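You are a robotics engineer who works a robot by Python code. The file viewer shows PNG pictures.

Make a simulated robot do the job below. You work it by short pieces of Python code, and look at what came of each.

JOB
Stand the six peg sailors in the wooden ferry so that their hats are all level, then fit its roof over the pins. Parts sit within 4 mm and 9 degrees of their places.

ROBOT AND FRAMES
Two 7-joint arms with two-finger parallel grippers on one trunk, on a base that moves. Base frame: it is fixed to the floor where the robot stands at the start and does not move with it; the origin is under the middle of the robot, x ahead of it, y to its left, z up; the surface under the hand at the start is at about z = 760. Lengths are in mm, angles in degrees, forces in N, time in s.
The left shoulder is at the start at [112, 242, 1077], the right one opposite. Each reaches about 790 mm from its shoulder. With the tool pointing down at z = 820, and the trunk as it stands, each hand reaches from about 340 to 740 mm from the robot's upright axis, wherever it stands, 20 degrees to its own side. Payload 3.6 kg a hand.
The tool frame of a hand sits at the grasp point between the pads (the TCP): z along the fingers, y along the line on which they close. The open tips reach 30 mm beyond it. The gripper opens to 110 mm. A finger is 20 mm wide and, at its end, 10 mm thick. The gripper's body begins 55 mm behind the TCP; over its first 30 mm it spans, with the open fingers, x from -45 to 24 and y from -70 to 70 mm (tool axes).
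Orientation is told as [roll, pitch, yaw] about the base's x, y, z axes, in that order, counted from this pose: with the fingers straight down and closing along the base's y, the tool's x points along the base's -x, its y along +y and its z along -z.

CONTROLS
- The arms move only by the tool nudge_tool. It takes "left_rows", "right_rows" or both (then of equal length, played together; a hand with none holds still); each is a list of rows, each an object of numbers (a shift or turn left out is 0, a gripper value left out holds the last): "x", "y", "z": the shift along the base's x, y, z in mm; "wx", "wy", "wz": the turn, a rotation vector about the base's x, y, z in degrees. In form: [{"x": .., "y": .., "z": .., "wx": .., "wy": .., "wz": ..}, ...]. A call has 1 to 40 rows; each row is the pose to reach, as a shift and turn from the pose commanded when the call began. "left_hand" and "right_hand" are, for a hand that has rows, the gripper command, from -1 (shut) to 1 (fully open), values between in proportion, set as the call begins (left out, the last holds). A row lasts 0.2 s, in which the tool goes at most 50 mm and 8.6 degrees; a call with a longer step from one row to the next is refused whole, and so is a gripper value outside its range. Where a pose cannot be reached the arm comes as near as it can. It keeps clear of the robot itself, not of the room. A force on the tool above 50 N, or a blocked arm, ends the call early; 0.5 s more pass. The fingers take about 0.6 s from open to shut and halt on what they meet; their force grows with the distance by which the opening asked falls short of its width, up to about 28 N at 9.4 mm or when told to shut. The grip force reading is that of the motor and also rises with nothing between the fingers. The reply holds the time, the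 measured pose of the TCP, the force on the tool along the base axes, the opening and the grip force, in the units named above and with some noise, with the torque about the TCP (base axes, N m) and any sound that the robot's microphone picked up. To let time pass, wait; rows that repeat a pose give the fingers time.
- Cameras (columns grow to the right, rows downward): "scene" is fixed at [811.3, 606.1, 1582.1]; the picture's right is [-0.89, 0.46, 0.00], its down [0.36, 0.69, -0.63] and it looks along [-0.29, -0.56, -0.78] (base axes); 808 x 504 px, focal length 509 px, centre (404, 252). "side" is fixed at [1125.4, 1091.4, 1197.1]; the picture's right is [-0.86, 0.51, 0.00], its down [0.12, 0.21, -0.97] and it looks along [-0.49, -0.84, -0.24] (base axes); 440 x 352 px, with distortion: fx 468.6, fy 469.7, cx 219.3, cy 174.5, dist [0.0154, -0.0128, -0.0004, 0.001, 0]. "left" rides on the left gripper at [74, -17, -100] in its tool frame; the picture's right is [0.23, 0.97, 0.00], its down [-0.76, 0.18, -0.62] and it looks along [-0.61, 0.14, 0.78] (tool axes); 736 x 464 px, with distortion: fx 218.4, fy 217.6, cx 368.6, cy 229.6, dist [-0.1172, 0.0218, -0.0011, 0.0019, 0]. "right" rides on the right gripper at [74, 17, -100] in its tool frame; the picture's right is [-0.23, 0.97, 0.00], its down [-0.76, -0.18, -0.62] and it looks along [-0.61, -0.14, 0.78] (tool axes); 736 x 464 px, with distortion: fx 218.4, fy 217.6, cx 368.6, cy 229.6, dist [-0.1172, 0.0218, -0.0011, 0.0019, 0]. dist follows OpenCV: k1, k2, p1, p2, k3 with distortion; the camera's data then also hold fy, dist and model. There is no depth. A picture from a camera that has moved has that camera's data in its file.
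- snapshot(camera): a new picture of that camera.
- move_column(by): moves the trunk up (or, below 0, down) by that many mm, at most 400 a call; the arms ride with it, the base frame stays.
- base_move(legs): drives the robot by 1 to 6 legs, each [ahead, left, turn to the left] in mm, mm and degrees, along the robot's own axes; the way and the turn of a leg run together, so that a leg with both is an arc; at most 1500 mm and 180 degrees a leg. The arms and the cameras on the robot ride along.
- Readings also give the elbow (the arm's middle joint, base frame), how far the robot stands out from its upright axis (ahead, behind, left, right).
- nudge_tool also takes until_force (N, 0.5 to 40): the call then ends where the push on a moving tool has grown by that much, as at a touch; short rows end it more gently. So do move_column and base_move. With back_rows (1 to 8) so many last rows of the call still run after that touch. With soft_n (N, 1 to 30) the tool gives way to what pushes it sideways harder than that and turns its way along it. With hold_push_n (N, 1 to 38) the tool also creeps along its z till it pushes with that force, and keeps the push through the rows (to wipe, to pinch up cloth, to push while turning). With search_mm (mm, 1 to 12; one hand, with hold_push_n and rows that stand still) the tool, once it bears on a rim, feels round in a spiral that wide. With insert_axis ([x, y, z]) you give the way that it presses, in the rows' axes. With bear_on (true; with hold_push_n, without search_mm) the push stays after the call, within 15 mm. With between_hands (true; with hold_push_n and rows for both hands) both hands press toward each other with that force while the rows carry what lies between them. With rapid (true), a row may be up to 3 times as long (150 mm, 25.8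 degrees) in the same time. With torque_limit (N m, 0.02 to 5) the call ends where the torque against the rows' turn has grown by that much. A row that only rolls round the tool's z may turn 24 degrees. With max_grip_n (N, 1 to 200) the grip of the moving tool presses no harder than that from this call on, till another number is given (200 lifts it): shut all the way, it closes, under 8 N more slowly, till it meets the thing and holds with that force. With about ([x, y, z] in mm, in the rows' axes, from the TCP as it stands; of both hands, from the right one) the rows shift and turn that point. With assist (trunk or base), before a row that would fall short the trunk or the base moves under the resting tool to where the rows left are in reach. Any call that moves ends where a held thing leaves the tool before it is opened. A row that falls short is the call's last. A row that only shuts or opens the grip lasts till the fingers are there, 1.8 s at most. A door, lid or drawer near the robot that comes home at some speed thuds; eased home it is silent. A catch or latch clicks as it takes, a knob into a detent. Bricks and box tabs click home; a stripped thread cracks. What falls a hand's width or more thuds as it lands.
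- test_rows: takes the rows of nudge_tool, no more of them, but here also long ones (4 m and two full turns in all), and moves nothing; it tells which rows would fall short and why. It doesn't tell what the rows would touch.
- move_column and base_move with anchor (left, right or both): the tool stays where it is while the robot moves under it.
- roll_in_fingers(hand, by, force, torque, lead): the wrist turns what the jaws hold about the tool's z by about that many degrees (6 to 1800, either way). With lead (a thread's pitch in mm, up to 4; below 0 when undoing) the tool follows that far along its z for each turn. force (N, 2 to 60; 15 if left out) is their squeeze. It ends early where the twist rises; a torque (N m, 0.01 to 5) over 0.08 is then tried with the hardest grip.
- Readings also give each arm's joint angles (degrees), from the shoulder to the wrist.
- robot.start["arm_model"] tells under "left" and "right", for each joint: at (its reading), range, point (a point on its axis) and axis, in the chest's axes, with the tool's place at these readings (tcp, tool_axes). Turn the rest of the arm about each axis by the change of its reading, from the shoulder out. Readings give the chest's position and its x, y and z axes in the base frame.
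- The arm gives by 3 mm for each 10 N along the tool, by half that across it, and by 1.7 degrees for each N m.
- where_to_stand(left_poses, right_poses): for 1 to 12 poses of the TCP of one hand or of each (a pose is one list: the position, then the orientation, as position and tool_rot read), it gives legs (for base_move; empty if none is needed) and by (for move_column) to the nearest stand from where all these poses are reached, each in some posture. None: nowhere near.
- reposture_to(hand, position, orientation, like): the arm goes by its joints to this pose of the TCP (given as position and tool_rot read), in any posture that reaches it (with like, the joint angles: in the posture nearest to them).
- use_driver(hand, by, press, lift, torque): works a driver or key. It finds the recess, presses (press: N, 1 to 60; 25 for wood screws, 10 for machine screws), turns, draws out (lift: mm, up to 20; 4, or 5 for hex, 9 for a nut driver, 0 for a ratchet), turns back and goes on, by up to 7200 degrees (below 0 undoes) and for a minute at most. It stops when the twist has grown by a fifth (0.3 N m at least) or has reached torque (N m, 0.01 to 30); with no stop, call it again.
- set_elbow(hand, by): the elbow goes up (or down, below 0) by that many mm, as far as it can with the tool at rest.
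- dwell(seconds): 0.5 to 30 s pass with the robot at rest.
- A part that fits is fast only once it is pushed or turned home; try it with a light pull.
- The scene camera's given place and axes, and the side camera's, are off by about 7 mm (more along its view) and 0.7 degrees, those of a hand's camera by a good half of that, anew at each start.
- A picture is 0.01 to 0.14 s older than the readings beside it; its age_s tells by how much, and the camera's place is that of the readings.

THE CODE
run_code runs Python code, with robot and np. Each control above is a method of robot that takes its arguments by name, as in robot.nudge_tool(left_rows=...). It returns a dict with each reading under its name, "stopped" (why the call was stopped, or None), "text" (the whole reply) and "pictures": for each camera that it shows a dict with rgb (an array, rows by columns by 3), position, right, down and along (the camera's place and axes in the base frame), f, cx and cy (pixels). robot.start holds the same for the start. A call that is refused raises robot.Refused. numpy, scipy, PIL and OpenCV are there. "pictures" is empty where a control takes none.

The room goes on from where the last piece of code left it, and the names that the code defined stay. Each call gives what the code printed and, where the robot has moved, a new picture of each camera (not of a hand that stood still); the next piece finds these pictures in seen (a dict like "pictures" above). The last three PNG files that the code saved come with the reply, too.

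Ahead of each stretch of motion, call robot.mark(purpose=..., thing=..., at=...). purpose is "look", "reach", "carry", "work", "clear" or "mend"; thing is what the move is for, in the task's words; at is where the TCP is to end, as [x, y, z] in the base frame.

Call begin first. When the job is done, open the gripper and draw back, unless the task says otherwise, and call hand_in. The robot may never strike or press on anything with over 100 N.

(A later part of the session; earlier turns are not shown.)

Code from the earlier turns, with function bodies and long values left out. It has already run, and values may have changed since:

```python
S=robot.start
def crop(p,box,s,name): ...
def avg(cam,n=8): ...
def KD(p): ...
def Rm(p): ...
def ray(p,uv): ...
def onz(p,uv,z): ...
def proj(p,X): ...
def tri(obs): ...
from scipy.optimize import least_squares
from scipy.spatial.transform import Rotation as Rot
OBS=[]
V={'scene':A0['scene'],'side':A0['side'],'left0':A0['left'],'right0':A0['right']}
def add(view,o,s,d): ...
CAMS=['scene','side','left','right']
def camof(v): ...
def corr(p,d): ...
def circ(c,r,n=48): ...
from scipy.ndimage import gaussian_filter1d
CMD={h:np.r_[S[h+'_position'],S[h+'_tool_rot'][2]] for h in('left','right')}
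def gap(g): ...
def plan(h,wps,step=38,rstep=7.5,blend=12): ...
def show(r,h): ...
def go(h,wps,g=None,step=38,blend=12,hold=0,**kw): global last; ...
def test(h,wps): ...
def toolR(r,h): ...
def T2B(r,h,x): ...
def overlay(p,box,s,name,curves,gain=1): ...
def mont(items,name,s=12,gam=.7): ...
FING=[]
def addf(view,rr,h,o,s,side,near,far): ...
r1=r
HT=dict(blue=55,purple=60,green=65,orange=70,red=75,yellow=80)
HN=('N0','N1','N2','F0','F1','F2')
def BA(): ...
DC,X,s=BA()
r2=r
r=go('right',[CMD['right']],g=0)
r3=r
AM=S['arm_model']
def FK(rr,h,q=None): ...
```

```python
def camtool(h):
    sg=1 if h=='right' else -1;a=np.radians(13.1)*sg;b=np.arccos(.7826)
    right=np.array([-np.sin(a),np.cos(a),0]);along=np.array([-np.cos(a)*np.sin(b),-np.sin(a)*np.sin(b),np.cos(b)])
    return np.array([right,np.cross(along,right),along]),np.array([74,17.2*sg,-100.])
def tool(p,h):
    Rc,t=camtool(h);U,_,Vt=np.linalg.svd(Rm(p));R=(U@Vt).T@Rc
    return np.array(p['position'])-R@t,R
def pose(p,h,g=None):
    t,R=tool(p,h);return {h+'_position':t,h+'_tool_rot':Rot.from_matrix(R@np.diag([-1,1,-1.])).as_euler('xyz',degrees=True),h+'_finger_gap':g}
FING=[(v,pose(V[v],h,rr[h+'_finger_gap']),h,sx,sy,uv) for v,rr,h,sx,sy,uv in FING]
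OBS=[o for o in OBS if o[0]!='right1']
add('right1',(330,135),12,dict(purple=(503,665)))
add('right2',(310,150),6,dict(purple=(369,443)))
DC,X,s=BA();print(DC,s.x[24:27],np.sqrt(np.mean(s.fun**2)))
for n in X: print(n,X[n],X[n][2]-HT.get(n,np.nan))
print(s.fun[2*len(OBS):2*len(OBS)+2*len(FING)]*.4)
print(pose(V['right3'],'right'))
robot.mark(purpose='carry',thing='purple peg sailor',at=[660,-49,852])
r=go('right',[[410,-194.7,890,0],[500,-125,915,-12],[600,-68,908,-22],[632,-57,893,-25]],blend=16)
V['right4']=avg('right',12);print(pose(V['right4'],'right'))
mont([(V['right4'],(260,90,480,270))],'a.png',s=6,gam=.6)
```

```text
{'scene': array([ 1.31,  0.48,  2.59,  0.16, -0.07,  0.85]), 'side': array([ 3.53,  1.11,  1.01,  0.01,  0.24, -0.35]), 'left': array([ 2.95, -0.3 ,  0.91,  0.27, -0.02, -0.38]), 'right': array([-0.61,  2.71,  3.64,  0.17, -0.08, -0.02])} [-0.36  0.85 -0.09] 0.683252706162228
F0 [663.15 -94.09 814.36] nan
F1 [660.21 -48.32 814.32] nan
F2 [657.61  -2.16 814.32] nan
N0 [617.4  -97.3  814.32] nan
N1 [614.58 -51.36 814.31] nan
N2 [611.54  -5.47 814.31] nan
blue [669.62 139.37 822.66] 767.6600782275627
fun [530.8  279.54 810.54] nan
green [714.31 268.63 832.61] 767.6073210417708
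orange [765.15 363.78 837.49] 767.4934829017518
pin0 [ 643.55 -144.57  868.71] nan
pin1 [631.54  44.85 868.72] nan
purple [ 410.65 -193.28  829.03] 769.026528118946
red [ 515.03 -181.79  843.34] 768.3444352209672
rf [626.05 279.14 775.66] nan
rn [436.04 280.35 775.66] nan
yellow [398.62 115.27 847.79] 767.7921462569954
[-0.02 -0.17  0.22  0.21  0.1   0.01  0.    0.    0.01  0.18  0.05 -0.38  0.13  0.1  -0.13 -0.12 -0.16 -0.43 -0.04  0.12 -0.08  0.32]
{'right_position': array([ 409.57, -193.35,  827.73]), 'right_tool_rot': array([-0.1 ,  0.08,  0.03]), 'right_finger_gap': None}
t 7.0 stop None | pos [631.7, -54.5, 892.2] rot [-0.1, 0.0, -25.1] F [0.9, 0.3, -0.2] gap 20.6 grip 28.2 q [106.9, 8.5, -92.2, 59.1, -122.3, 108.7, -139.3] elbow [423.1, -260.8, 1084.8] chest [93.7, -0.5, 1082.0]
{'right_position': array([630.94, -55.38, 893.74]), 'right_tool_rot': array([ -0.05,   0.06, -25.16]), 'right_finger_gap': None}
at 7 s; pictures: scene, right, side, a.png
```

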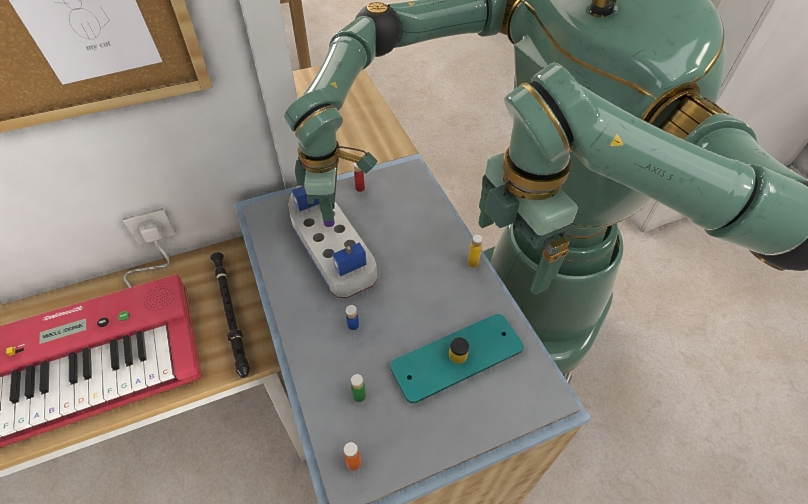

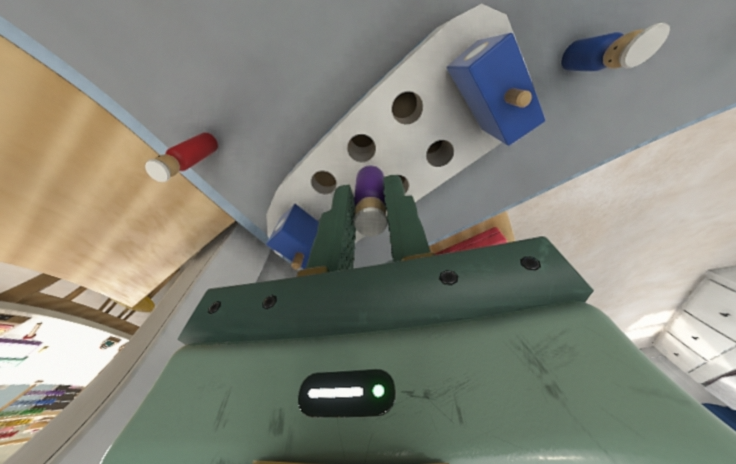

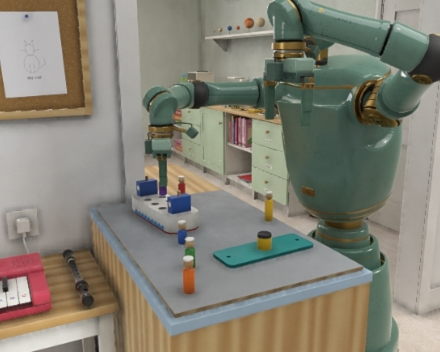

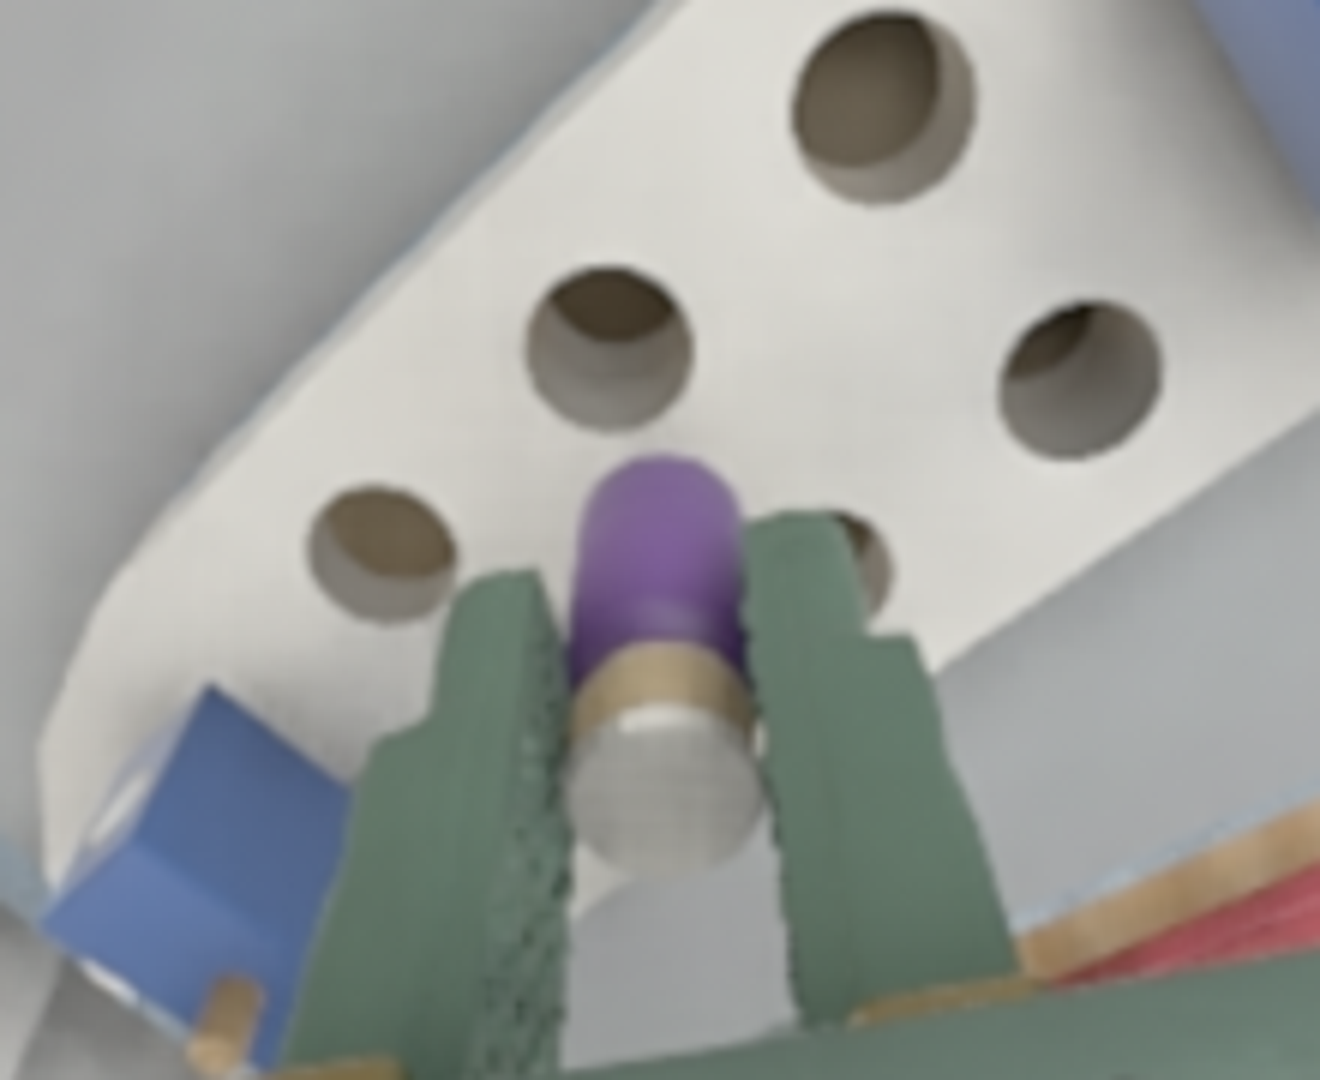

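```python
from scipy.ndimage import map_coordinates
def samp(p,P,ch=None):
    uv=proj(p,P.reshape(-1,3));g=p['rgbf'].mean(2) if ch is None else p['rgbf']@np.array(ch,float)
    return map_coordinates(g,[uv[:,1],uv[:,0]],order=3,mode='nearest').reshape(P.shape[:-1])
def fitcirc(p,c,r0,w=3.5,sign=1,ch=None,ang=(0,360),fixr=False,minv=None,it=3):
    c=np.array(c,float);r=r0
    for k in range(it):
        t=np.radians(np.arange(ang[0],ang[1],5.));rs=np.arange(r-w,r+w,.1);U=np.c_[np.cos(t),np.sin(t),0*t]
        I=samp(p,c+rs[None,:,None]*U[:,None,:],ch);G=sign*gaussian_filter1d(I,3,axis=1,order=1)
        j=G.argmax(1);g=G.max(1);ok=(g>.4*np.median(g))&(j>2)&(j<len(rs)-3)
        if minv: ok&=I[:,-1]>minv
        E=(c+rs[j][:,None]*U)[ok,:2]
        s=least_squares(lambda x:np.linalg.norm(E-x[:2],axis=1)-(r0 if fixr else x[2]),[c[0],c[1],r],loss='cauchy',f_scale=.15)
        c[:2]=s.x[:2];r=r0 if fixr else s.x[2];w=max(w*.6,1.5)
    return c,r,np.median(abs(s.fun)),ok.sum()
def depth(p,c,r,half=25):
    a=np.arctan2(*(c-p['position'])[1::-1]);t=a+np.radians(np.arange(-half,half+1,5.));U=np.c_[np.cos(t),np.sin(t),0*t]
    ds=np.arange(6,50,.25);P=c+r*U[:,None,:]-ds[None,:,None]*np.array([0,0,1.])
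    o=p['position'];Q=o+(P-o)*((c[2]-o[2])/(P[...,2]-o[2]))[...,None];vis=np.linalg.norm((Q-c)[...,:2],axis=2)<r-.8
    G=-gaussian_filter1d(np.log(np.maximum(samp(p,P,[.1,.3,.6]),1)),2,axis=1,order=1)*vis
    g=G.sum(0)/np.maximum(vis.sum(0),3);return ds[g.argmax()],round(g.max(),3)
p=corr(V['right4'],DC['right'])
for n in('N0','N1','N2','F2'):
    c,rr,e,k=fitcirc(p,X[n],11.7);print(n,c,c-X[n],round(rr,2),round(e,2),k,depth(p,c,rr))
    OBS.append(('right4',n,proj(p,c)[0]))
sc=corr(V['scene'],DC['scene'])
for n in('N0','F1','F0','N1'):
    c,rr,e,k=fitcirc(sc,X[n],11.7);print('scene',n,c-X[n],round(rr,2),round(e,2),k,depth(sc,c,rr))
mont([(V['right4'],(135,140,195,200)),(V['right4'],(490,70,550,130)),(V['right4'],(615,15,675,75))],'a.png',s=8)
```

```text
N0 [618.36 -98.01 814.32] [ 0.96 -0.71  0.  ] 11.46 0.1 68 (np.float64(15.25), np.float64(0.037))
N1 [615.7  -51.79 814.31] [ 1.12 -0.43  0.  ] 11.53 0.1 72 (np.float64(41.5), np.float64(0.051))
N2 [612.93  -5.67 814.31] [ 1.39 -0.2   0.  ] 11.52 0.08 72 (np.float64(25.5), np.float64(0.023))
F2 [659.01  -2.86 814.32] [ 1.41 -0.7   0.  ] 11.52 0.1 72 (np.float64(36.0), np.float64(0.051))
scene N0 [0.08 0.29 0.  ] 11.17 0.19 72 (np.float64(15.5), np.float64(0.036))
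scene F1 [0.19 0.45 0.  ] 11.26 0.16 72 (np.float64(20.0), np.float64(0.052))
scene F0 [0.08 0.36 0.  ] 11.22 0.19 72 (np.float64(17.75), np.float64(0.011))
scene N1 [0.11 0.63 0.  ] 11.17 0.1 72 (np.float64(19.0), np.float64(0.014))
at 7 s; pictures: a.png
```

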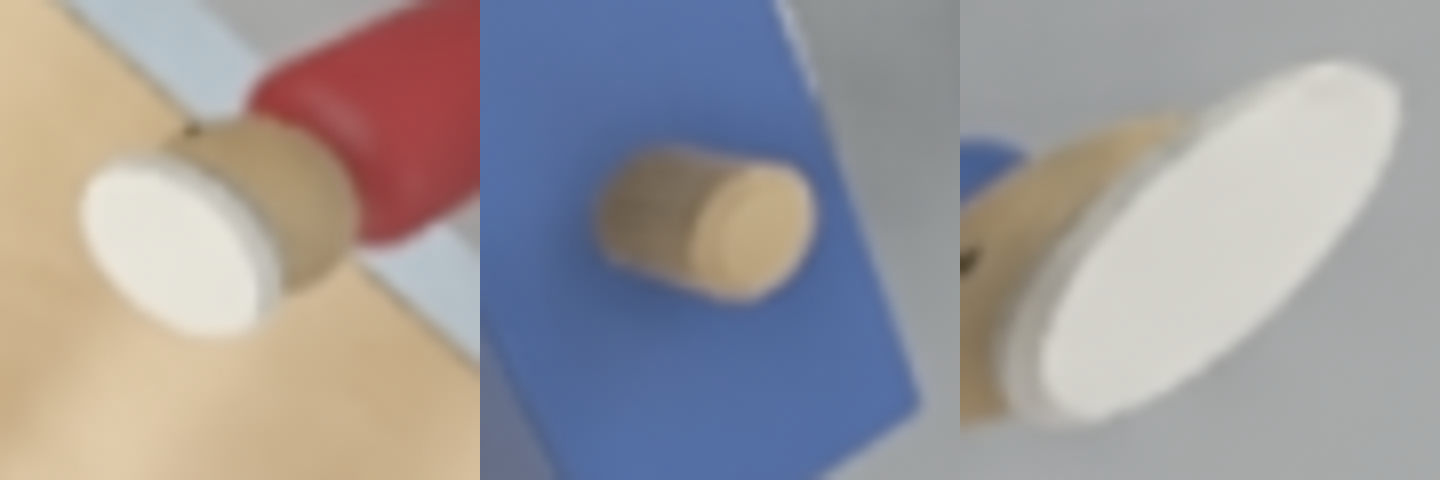

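```python
add('right4',(135,140),8,dict(red=(170,252)));add('right4',(490,70),8,dict(pin1=(286,235)))
DC,X,s=BA();print(DC,s.x[24:27],np.sqrt(np.mean(s.fun**2)))
for n in X: print(n,X[n],X[n][2]-HT.get(n,np.nan))
GRID={n:np.array([-23 if n[0]=='N' else 23,46*(int(n[1])-1)]) for n in HN};GRID.update(pin0=np.array([0,-95]),pin1=np.array([0,95]))
def rot2(a): a=np.radians(a);return np.array([[np.cos(a),-np.sin(a)],[np.sin(a),np.cos(a)]])
def ferry(pts):
    s=least_squares(lambda x:np.concatenate([x[:2]+rot2(x[2])@GRID[n]-c[:2] for n,c in pts.items()]),[637,-50,3.5]);return s.x,s.fun
def fp(n,F=None): F=FE if F is None else F;return np.r_[F[:2]+rot2(F[2])@GRID[n],ZD]
ZD=X['N1'][2]
p=corr(V['right4'],DC['right'])
FE,e=ferry({n:fitcirc(p,X[n],11.5)[0] for n in('N0','N1','N2','F2')});print(FE,e,fp('F1'))
t,R=tool(V['right4'],'right');dz=X['purple'][2]-827.73
hat=onz(p,(260+665/6-.5,90+803/6-.5),t[2]+dz);print('hat in tool',R.T@(hat-t))
def sil(p,c,zs,ch,r0=10.7):
    out=[]
    for z in zs:
        cc=np.r_[c[:2],z];v=(cc-p['position'])[:2];v/=np.linalg.norm(v);n=np.r_[-v[1],v[0],0];rs=np.arange(r0-3,r0+3,.05);e=[]
        for sg in(1,-1):
            I=samp(p,cc+sg*rs[:,None]*n,ch);e.append(rs[abs(gaussian_filter1d(I,5,order=1)).argmax()])
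        out.append((z,(e[0]-e[1])/2,(e[0]+e[1])/2))
    return np.array(out)
print(sil(p,hat,hat[2]-np.array([56,54,52,50]),[0,1,0]))
overlay(p,(330,155,420,245),12,'a.png',[circ(hat,9.3),circ(hat-[0,0,60],9.5),circ(hat-[0,0,58],10.7)],gain=1.3)
```

```text
{'scene': array([ 1.06, -0.17,  1.27,  0.22, -0.02,  0.71]), 'side': array([ 2.  ,  0.41, -0.92,  0.05,  0.21, -0.54]), 'left': array([ 3.19, -0.89,  1.01,  0.5 ,  0.06, -0.32]), 'right': array([-0.51,  2.2 ,  3.82,  0.35, -0.03, -0.07])} [-0.36  0.78 -0.08] 0.6989374254118947
F0 [664.35 -94.68 814.7 ] nan
F1 [661.48 -48.83 814.66] nan
F2 [658.96  -3.04 814.63] nan
N0 [618.44 -97.85 814.64] nan
N1 [615.76 -51.79 814.62] nan
N2 [612.99  -5.84 814.63] nan
blue [671.06 139.01 822.93] 767.9260935065739
fun [532.15 279.43 810.17] nan
green [715.9  268.38 832.84] 767.8351287260172
orange [766.92 363.55 837.79] 767.7870969578757
pin0 [ 644.49 -144.45  869.85] nan
pin1 [633.23  45.27 869.89] nan
purple [ 411.06 -193.56  828.33] 768.3280037322608
red [ 515.56 -182.05  843.4 ] 768.4039310778738
rf [627.67 278.91 775.25] nan
rn [437.43 280.25 775.19] nan
yellow [399.58 115.17 847.31] 767.3089476569569
[638.71 -50.47   3.38] [ 0.05  0.18 -0.01  0.    0.   -0.07 -0.04 -0.11] [661.67 -49.12 814.62]
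hat in tool [-2.39 -0.04 -0.6 ]
[[838.34  -0.87  10.07]
 [840.34  -0.72  10.12]
 [842.34  -0.4   10.35]
 [844.34  -0.17  10.52]]
at 7 s; pictures: a.png
```

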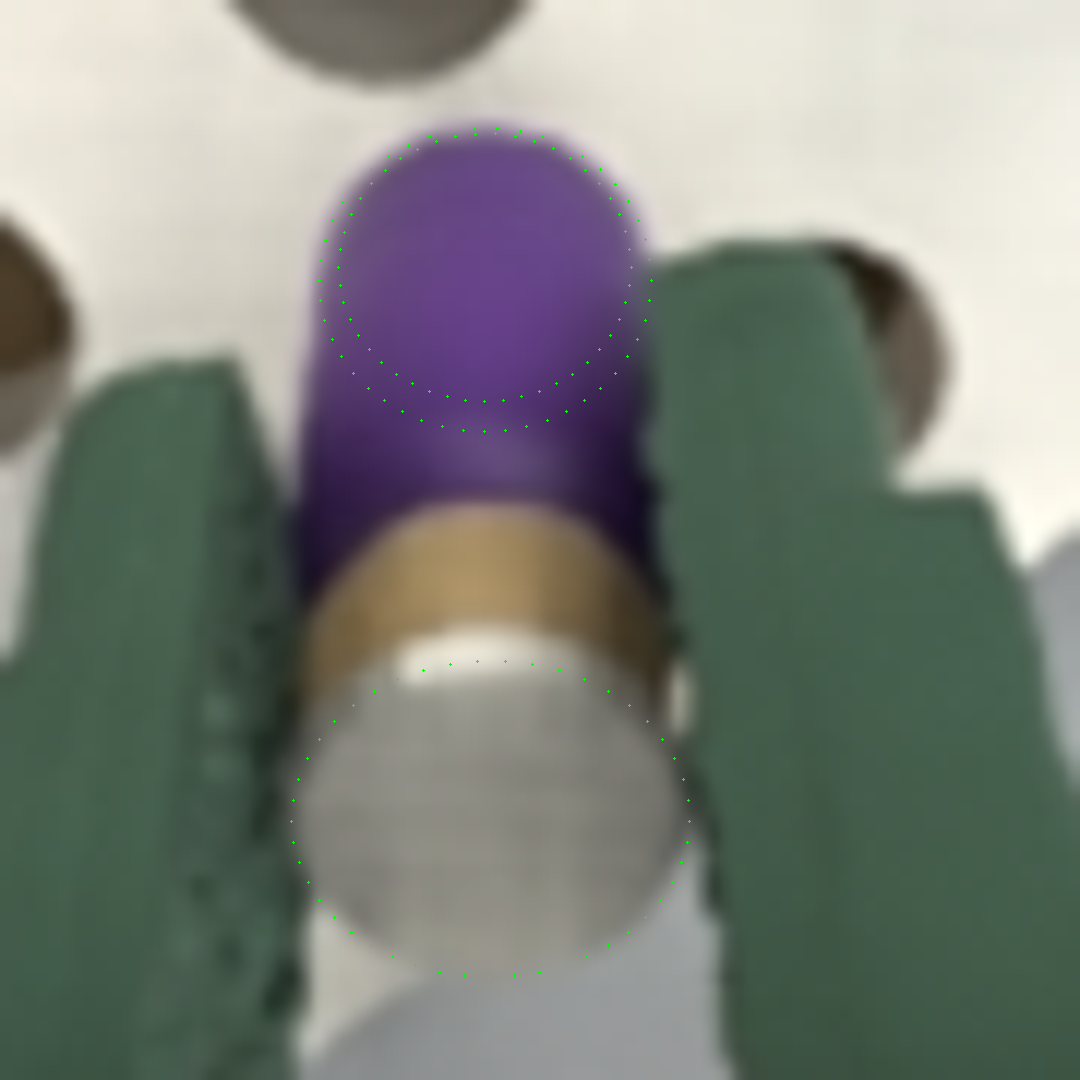

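```python
OFF={'right':np.array([-.9,1.2,.3]),'left':tool(V['left0'],'left')[0]-np.array(S['left_position'])}
def Ryaw(y): return Rot.from_euler('z',y,degrees=True).as_matrix()@np.diag([-1,1,-1.])
def aim(h,P,inh,yaw): return np.r_[np.array(P)-Ryaw(yaw)@inh-OFF[h],yaw]
NV=[10]
def look(h,n=6):
    NV[0]+=1;k=h+str(NV[0]);V[k]=avg(h,n);t,R=tool(V[k],h);print(k,'tcp',t,'cmd err',t-CMD[h][:3],pose(V[k],h)[h+'_tool_rot']);return k,corr(V[k],DC[h]),t,R
def check(h,hole,inh,vis,box=(280,60,480,260)):
    global FEv
    k,p,t,R=look(h);pts={}
    for n in vis:
        c,rr,e,m=fitcirc(p,fp(n),11.5);print(n,(c-fp(n))[:2],round(rr,2),round(e,2),m,depth(p,c,rr))
        if abs(rr-11.5)<.35 and e<.2: pts[n]=c
    d=np.mean([c-fp(n) for n,c in pts.items()],0) if pts else np.zeros(3)
    foot=t+R@inh;err=fp(hole)+d-foot;print('foot',foot,'to hole',err)
    overlay(p,box,6,'a.png',[circ(fp(n)+d,11.5) for n in HN]+[circ(foot+[0,0,2],10.7,20)])
    return err,k,pts
inh=np.array([-2.,0,59.4])
a=aim('right',fp('F1')+[0,0,3],inh,-25)
r=go('right',[a+[-3,-1,10,0],a],step=20,blend=5)
err,k,pts=check('right','F1',inh,['N0','N1','N2','F2'])
```

```text
t 8.4 stop None | pos [659.8, -48.9, 876.0] rot [-0.2, 0.0, -25.1] F [0.0, 0.4, -0.1] gap 20.6 grip 27.9 q [105.3, 1.2, -93.5, 43.1, -121.1, 106.8, -147.1] elbow [425.4, -220.3, 1074.9] chest [93.8, -0.4, 1082.0]
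right11 tcp [659.57 -49.32 876.98] cmd err [-1.19  0.16  0.26] [ -0.16   0.05 -25.04]
N0 [0.36 0.14] 11.45 0.05 72 (np.float64(15.0), np.float64(0.04))
N1 [0.26 0.11] 11.46 0.05 72 (np.float64(40.25), np.float64(0.055))
N2 [0.29 0.05] 11.44 0.09 72 (np.float64(25.5), np.float64(0.015))
F2 [-0.01  0.18] 11.45 0.1 72 (np.float64(34.75), np.float64(0.032))
foot [661.26 -50.29 817.58] to hole [ 0.63  1.3  -2.96]
at 8 s; pictures: scene, right, side, a.png
```

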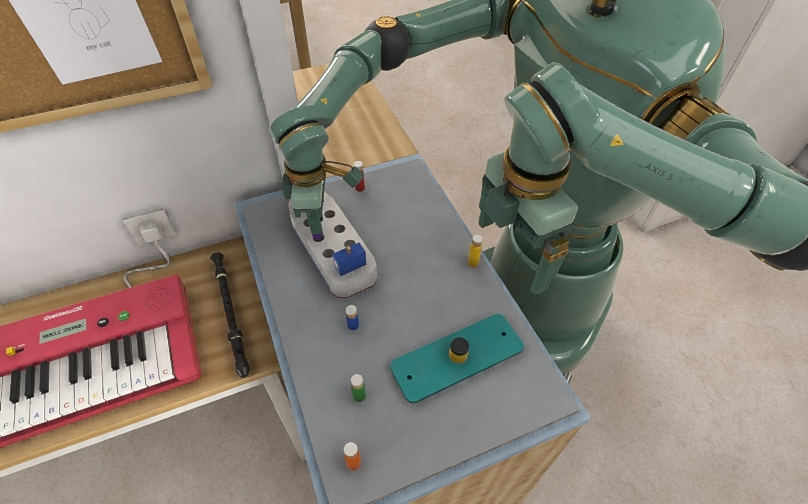

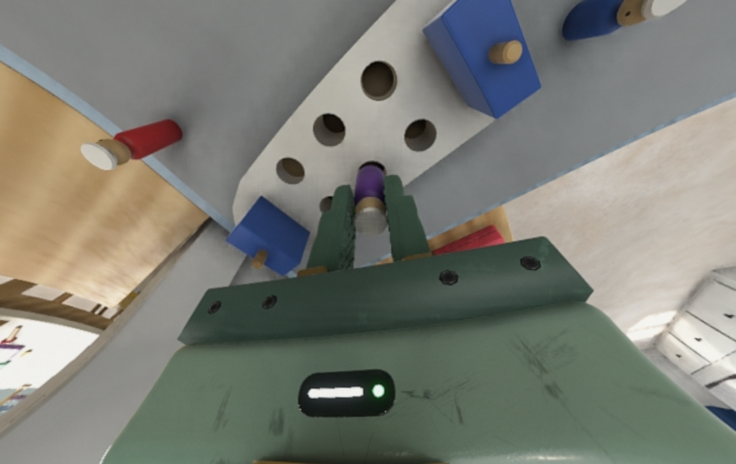

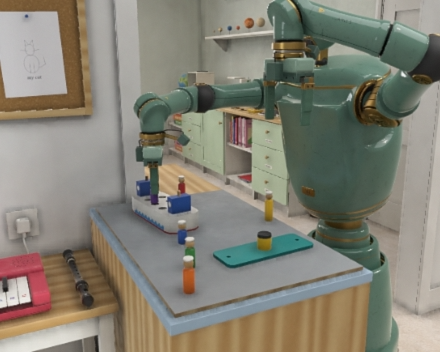

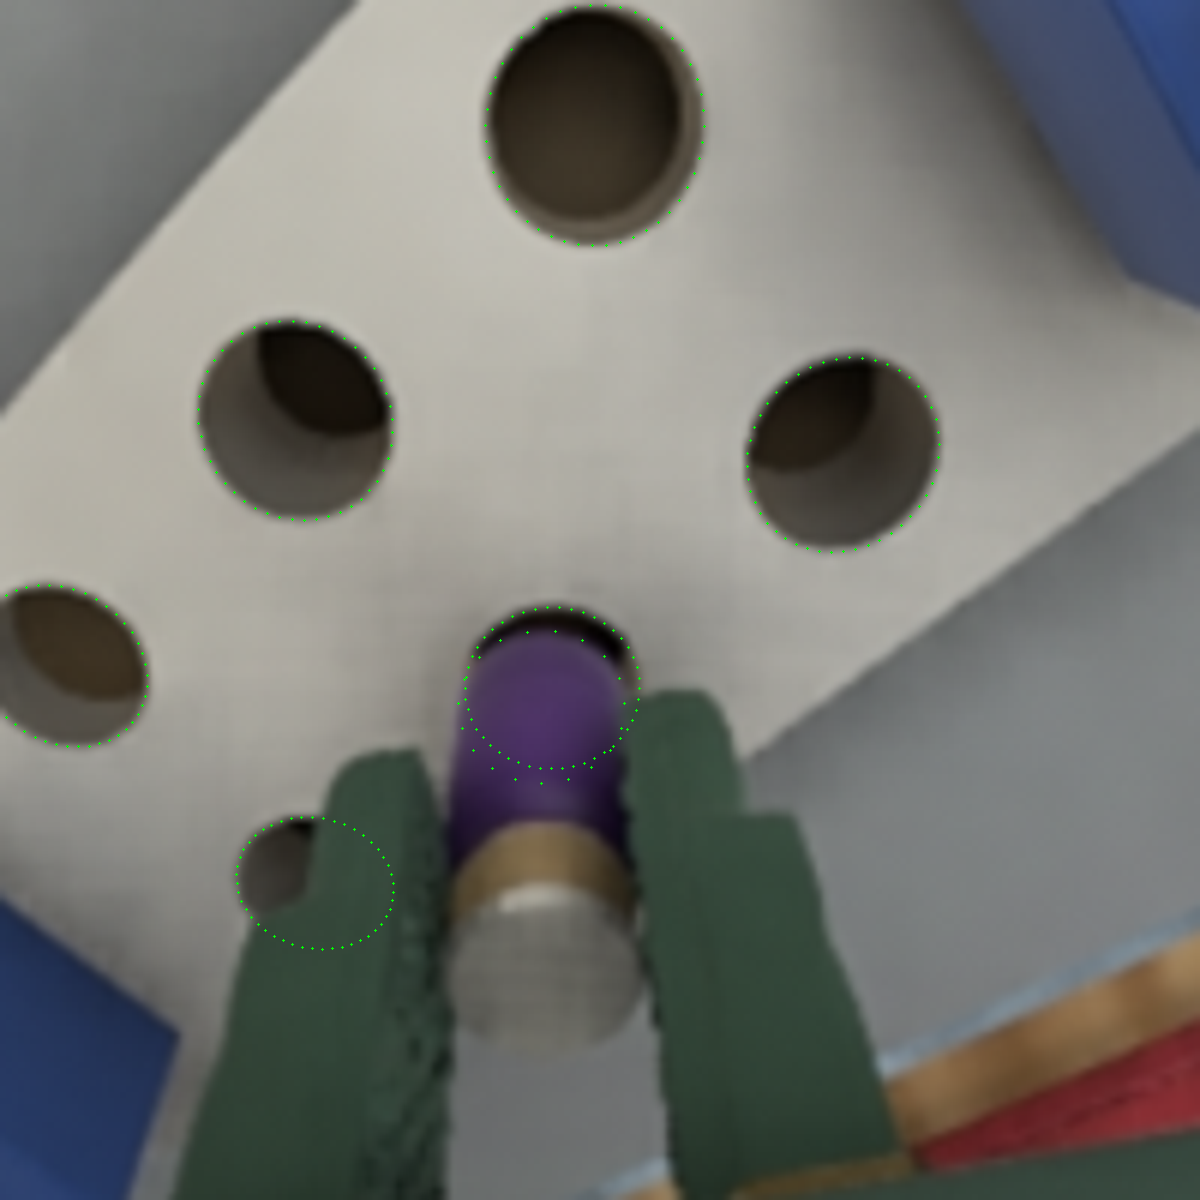

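```python
def insert(h,err,dep,F=4,extra=1.5):
    global last
    D=-err[2]+dep+extra
    zs=[-.5,-1.5]+list(-np.arange(4,D-3,4.5))+[-D+3,-D+1.5,-D]
    rows=[dict(x=float(err[0]),y=float(err[1]),z=float(z)) for z in zs]
    r=last=robot.nudge_tool(**{h+'_rows':rows},until_force=F);show(r,h)
    CMD[h]=CMD[h]+[err[0],err[1],-D,0]
    k,p,t,R=look(h)
    if r['stopped']: CMD[h][2]=t[2]-OFF[h][2]
    print('foot depth',ZD-(t+R@inh)[2]);mont([(V[k],(280,100,480,260))],'a.png',s=6)
    return r
for n,c in pts.items(): OBS.append((k,n,proj(corr(V[k],DC['right']),c)[0]))
r=insert('right',err,20)
```

```text
t 9.9 stop stopped in row 5 (right hand): the force on the tool changed by as much as was asked; the commanded pose now lies on the row's line, as far along as the tool got | pos [659.7, -47.9, 872.4] rot [-0.1, -0.1, -25.1] F [0.1, 0.8, -0.2] gap 20.6 grip 27.6 q [104.8, 0.6, -93.7, 42.2, -121.0, 106.1, -147.1] elbow [424.6, -216.3, 1073.0] chest [93.7, -0.6, 1082.0]
right12 tcp [660.11 -48.72 871.32] cmd err [-1.28 -0.55 19.06] [ -0.14  -0.06 -25.09]
foot depth 2.6976894026944365
at 10 s; pictures: scene, right, side, a.png
```

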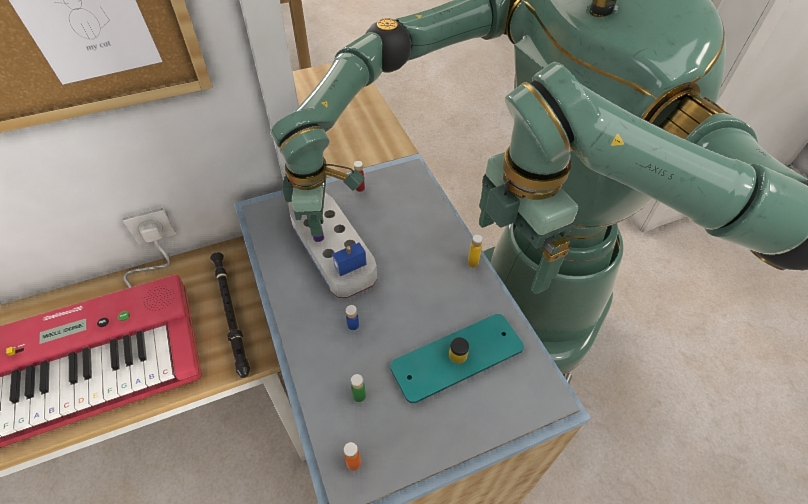

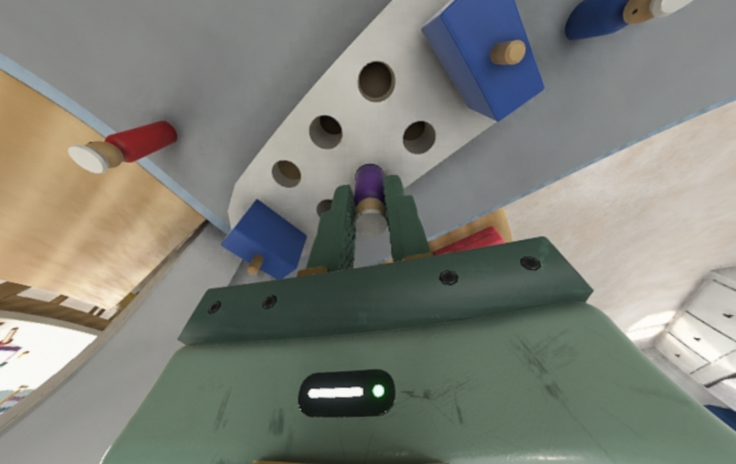

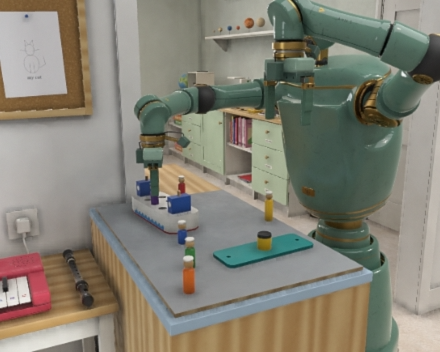

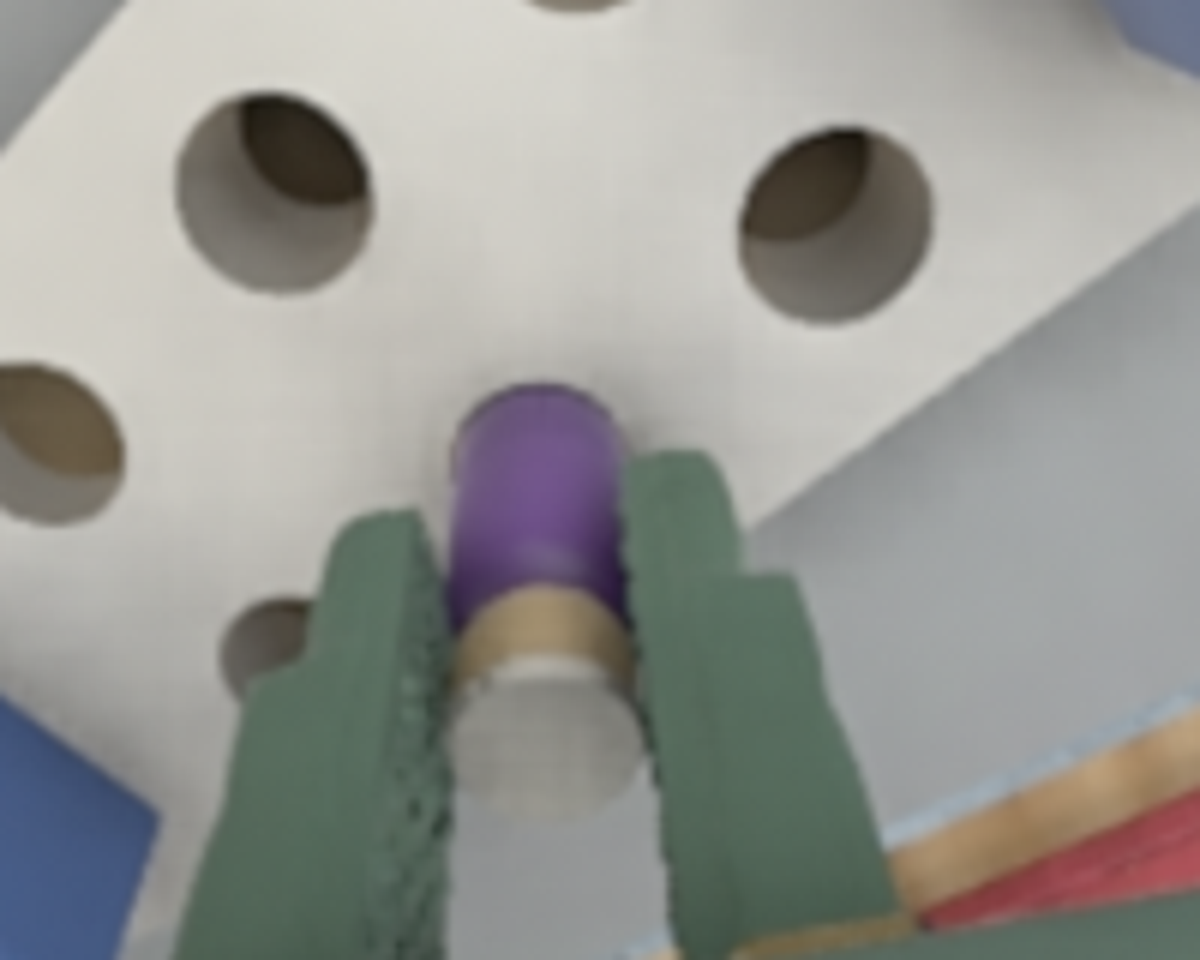

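```python
err,k,pts=check('right','F1',inh,['N0','N1','N2','F2'])
print(ferry(pts))
mont([(V['right4'],(340,150,400,245)),(V[k],(340,150,400,245))],'a.png',s=11)
```

```text
right13 tcp [660.11 -48.72 871.32] cmd err [-1.28 -0.55  0.3 ] [ -0.14  -0.06 -25.09]
N0 [ 0.07 -0.35] 11.46 0.09 72 (np.float64(15.0), np.float64(0.037))
N1 [-0.01 -0.54] 11.44 0.09 72 (np.float64(40.25), np.float64(0.058))
N2 [ 0.09 -0.77] 11.38 0.1 72 (np.float64(24.75), np.float64(0.016))
F2 [-0.42 -0.75] 11.4 0.05 72 (np.float64(34.75), np.float64(0.036))
foot [661.92 -49.73 811.92] to hole [-0.32  0.01  2.7 ]
(array([638.66, -51.06,   3.46]), array([-0.05, -0.27, -0.04, -0.08, -0.21,  0.15,  0.3 ,  0.19]))
at 10 s; pictures: a.png
```

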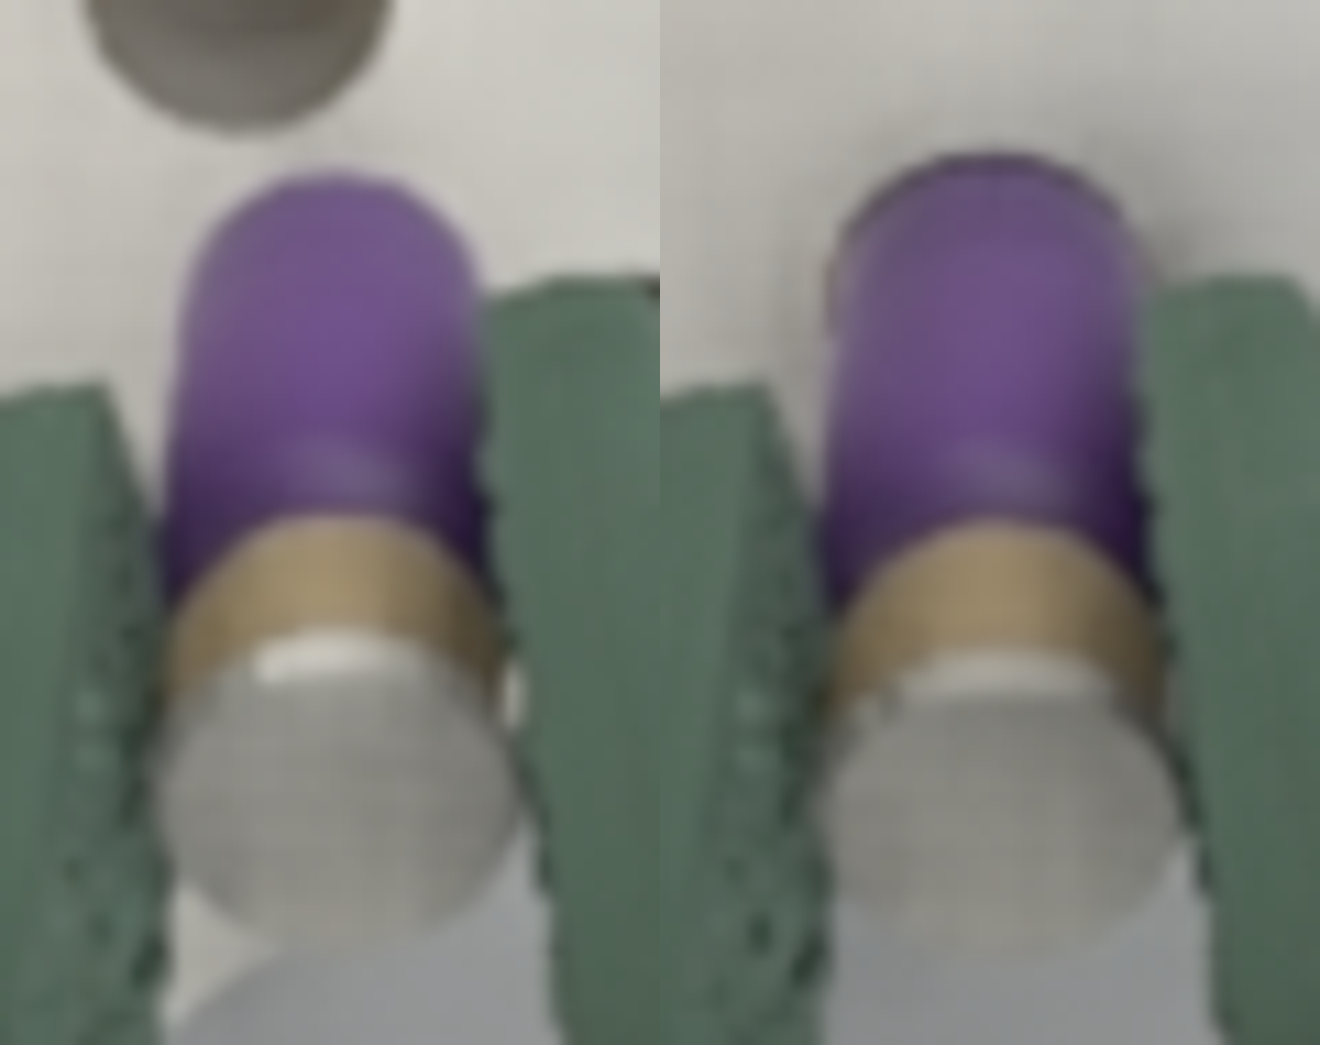

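```python
r=insert('right',np.array([-.7,0,2.7]),20,F=6)
```

```text
t 11.9 stop None | pos [659.4, -47.8, 853.6] rot [-0.1, 0.0, -25.0] F [-0.1, 0.7, 0.5] gap 20.2 grip 28.3 q [103.0, 0.8, -93.7, 42.4, -121.2, 104.0, -146.0] elbow [427.6, -219.3, 1064.0] chest [93.7, -0.5, 1082.0]
right14 tcp [658.51 -49.74 853.03] cmd err [-2.18 -1.56  0.81] [ -0.05  -0.01 -25.08]
foot depth 20.98867538029606
at 12 s; pictures: scene, right, side, a.png
```

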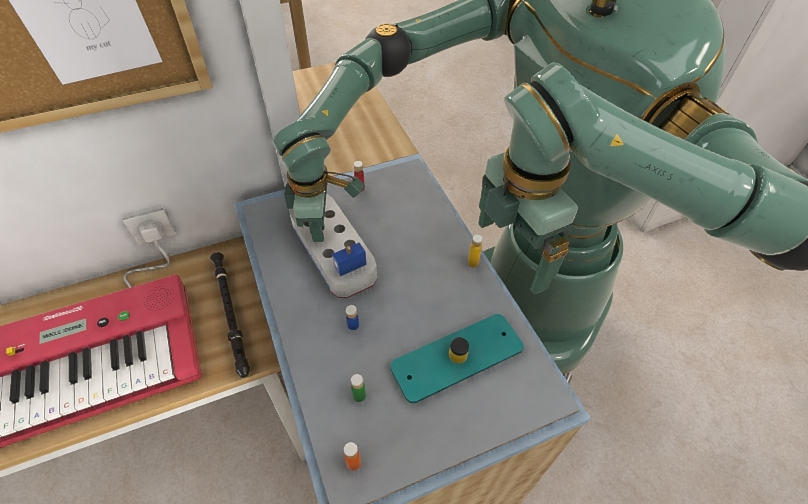

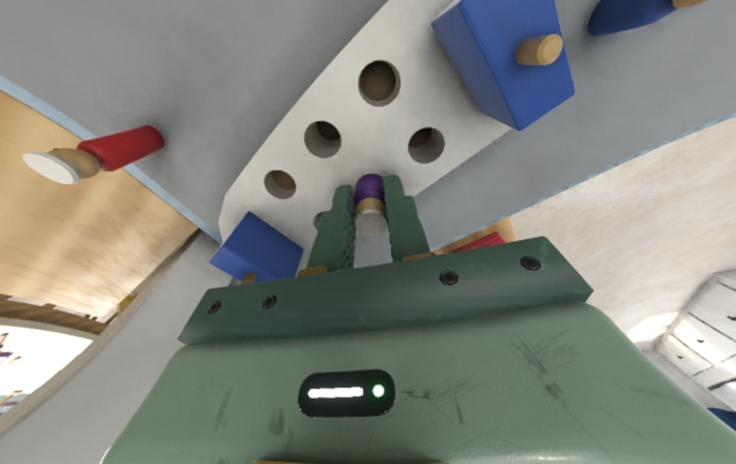

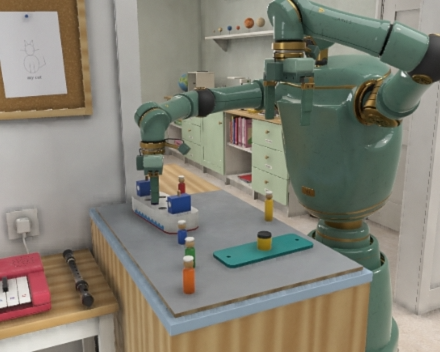

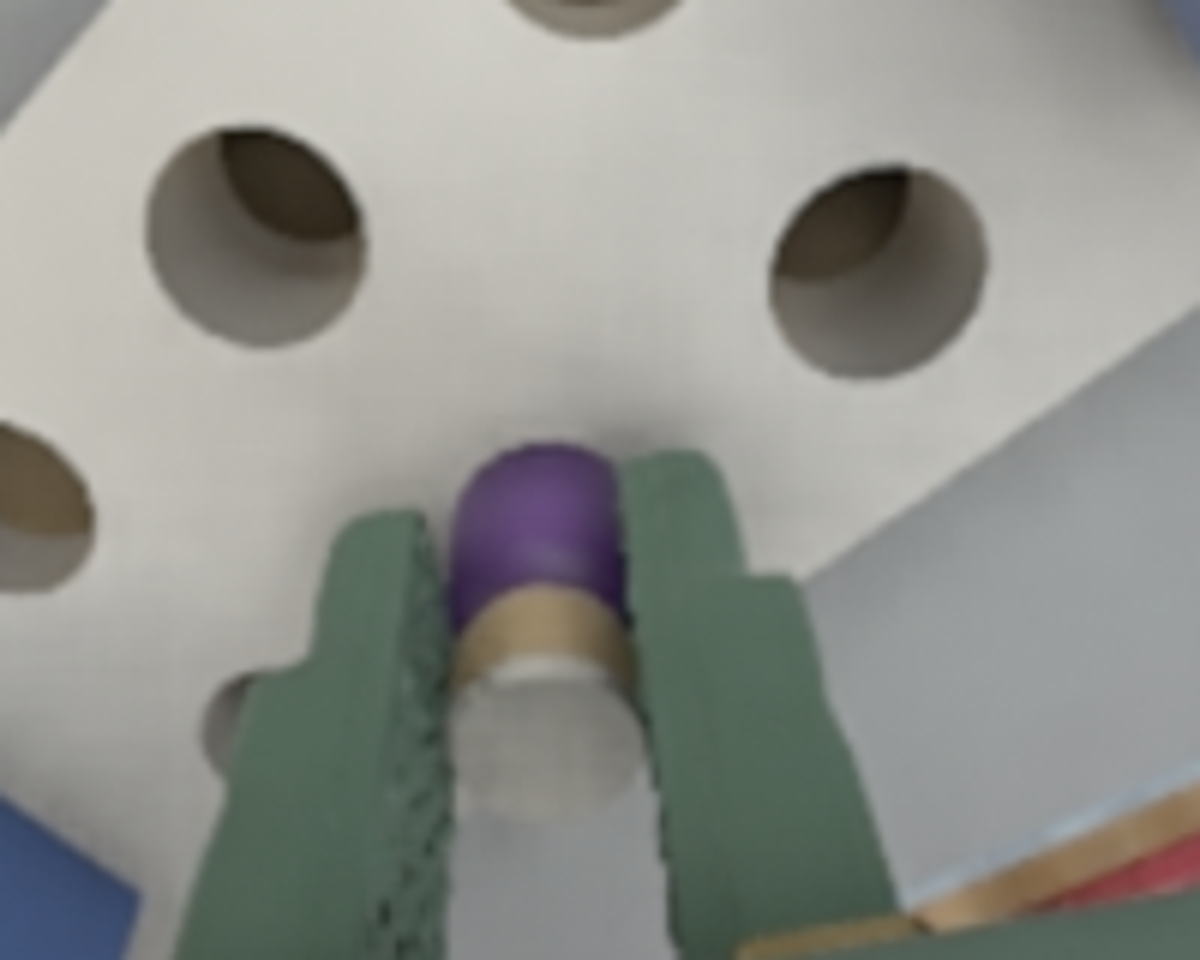

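```python
def release_to(h,wps,g=32,up=48,**kw):
    global last
    c=CMD[h].copy();rows,R=plan(h,[c+[0,0,up,0]]+list(wps),**kw)
    rows=[dict(x=0.,y=0.,z=0.),dict(x=0.,y=0.,z=0.),dict(x=0.,y=0.,z=1.)]+rows
    r=last=robot.nudge_tool(**{h+'_rows':rows,h+'_hand':gap(g)});CMD[h]=R[-1].copy();show(r,h);return r
for yaw in(-25,-40): test('right',[[660,-48,905,-25],[515.5,-182,885,-25],[515.5,-182,841,-25],[515.5,-182,930,-25],[620,-5,935,yaw],[659,-3,900,yaw],[659,-3,850,yaw]])
robot.mark(purpose='clear',thing='purple peg sailor',at=list(CMD['right'][:3]+[0,0,50]))
r=go('right',[CMD['right']],g=36)
robot.mark(purpose='reach',thing='red peg sailor',at=[516,-182,841])
c=CMD['right'].copy();OFF['right']=np.array([-1,.3,.3])
a=aim('right',X['red']+[0,0,42],np.zeros(3),-25)
r=go('right',[c+[0,0,56,0],a+[0,0,24,0],a],blend=10)
k,p,t,R=look('right')
c,rr,e,m=fitcirc(p,X['red'],9.3,sign=-1,ang=(-150,75));print(c,c-X['red'],rr,e,m)
overlay(p,(330,135,420,225),12,'a.png',[circ(c,9.3),circ(c-[0,0,73],10.7)],gain=1.3)
```

```text
every row is in reach
every row is in reach
t 12.6 stop None | pos [658.8, -49.1, 852.7] rot [0.0, 0.1, -25.0] F [0.2, -0.4, -0.9] gap 36.2 grip 0.1 q [102.9, 0.9, -93.8, 42.4, -121.2, 104.0, -146.0] elbow [424.7, -215.7, 1063.1] chest [93.7, -0.5, 1082.0]
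t 15.0 stop None | pos [514.5, -182.5, 886.3] rot [0.0, 0.1, -25.0] F [0.8, 0.0, 0.4] gap 36.2 grip 0.1 q [106.1, 42.0, -91.5, 106.4, -124.1, 108.4, -125.3] elbow [365.9, -428.9, 1082.9] chest [93.3, -0.6, 1082.9]
right15 tcp [ 515.46 -182.21  887.64] cmd err [-1.1   0.13  2.53] [ -0.1   -0.01 -25.09]
[ 516.84 -181.98  843.4 ] [1.28 0.06 0.  ] 9.488897882018843 0.0993231013807403 45
at 15 s; pictures: scene, right, side, a.png
```

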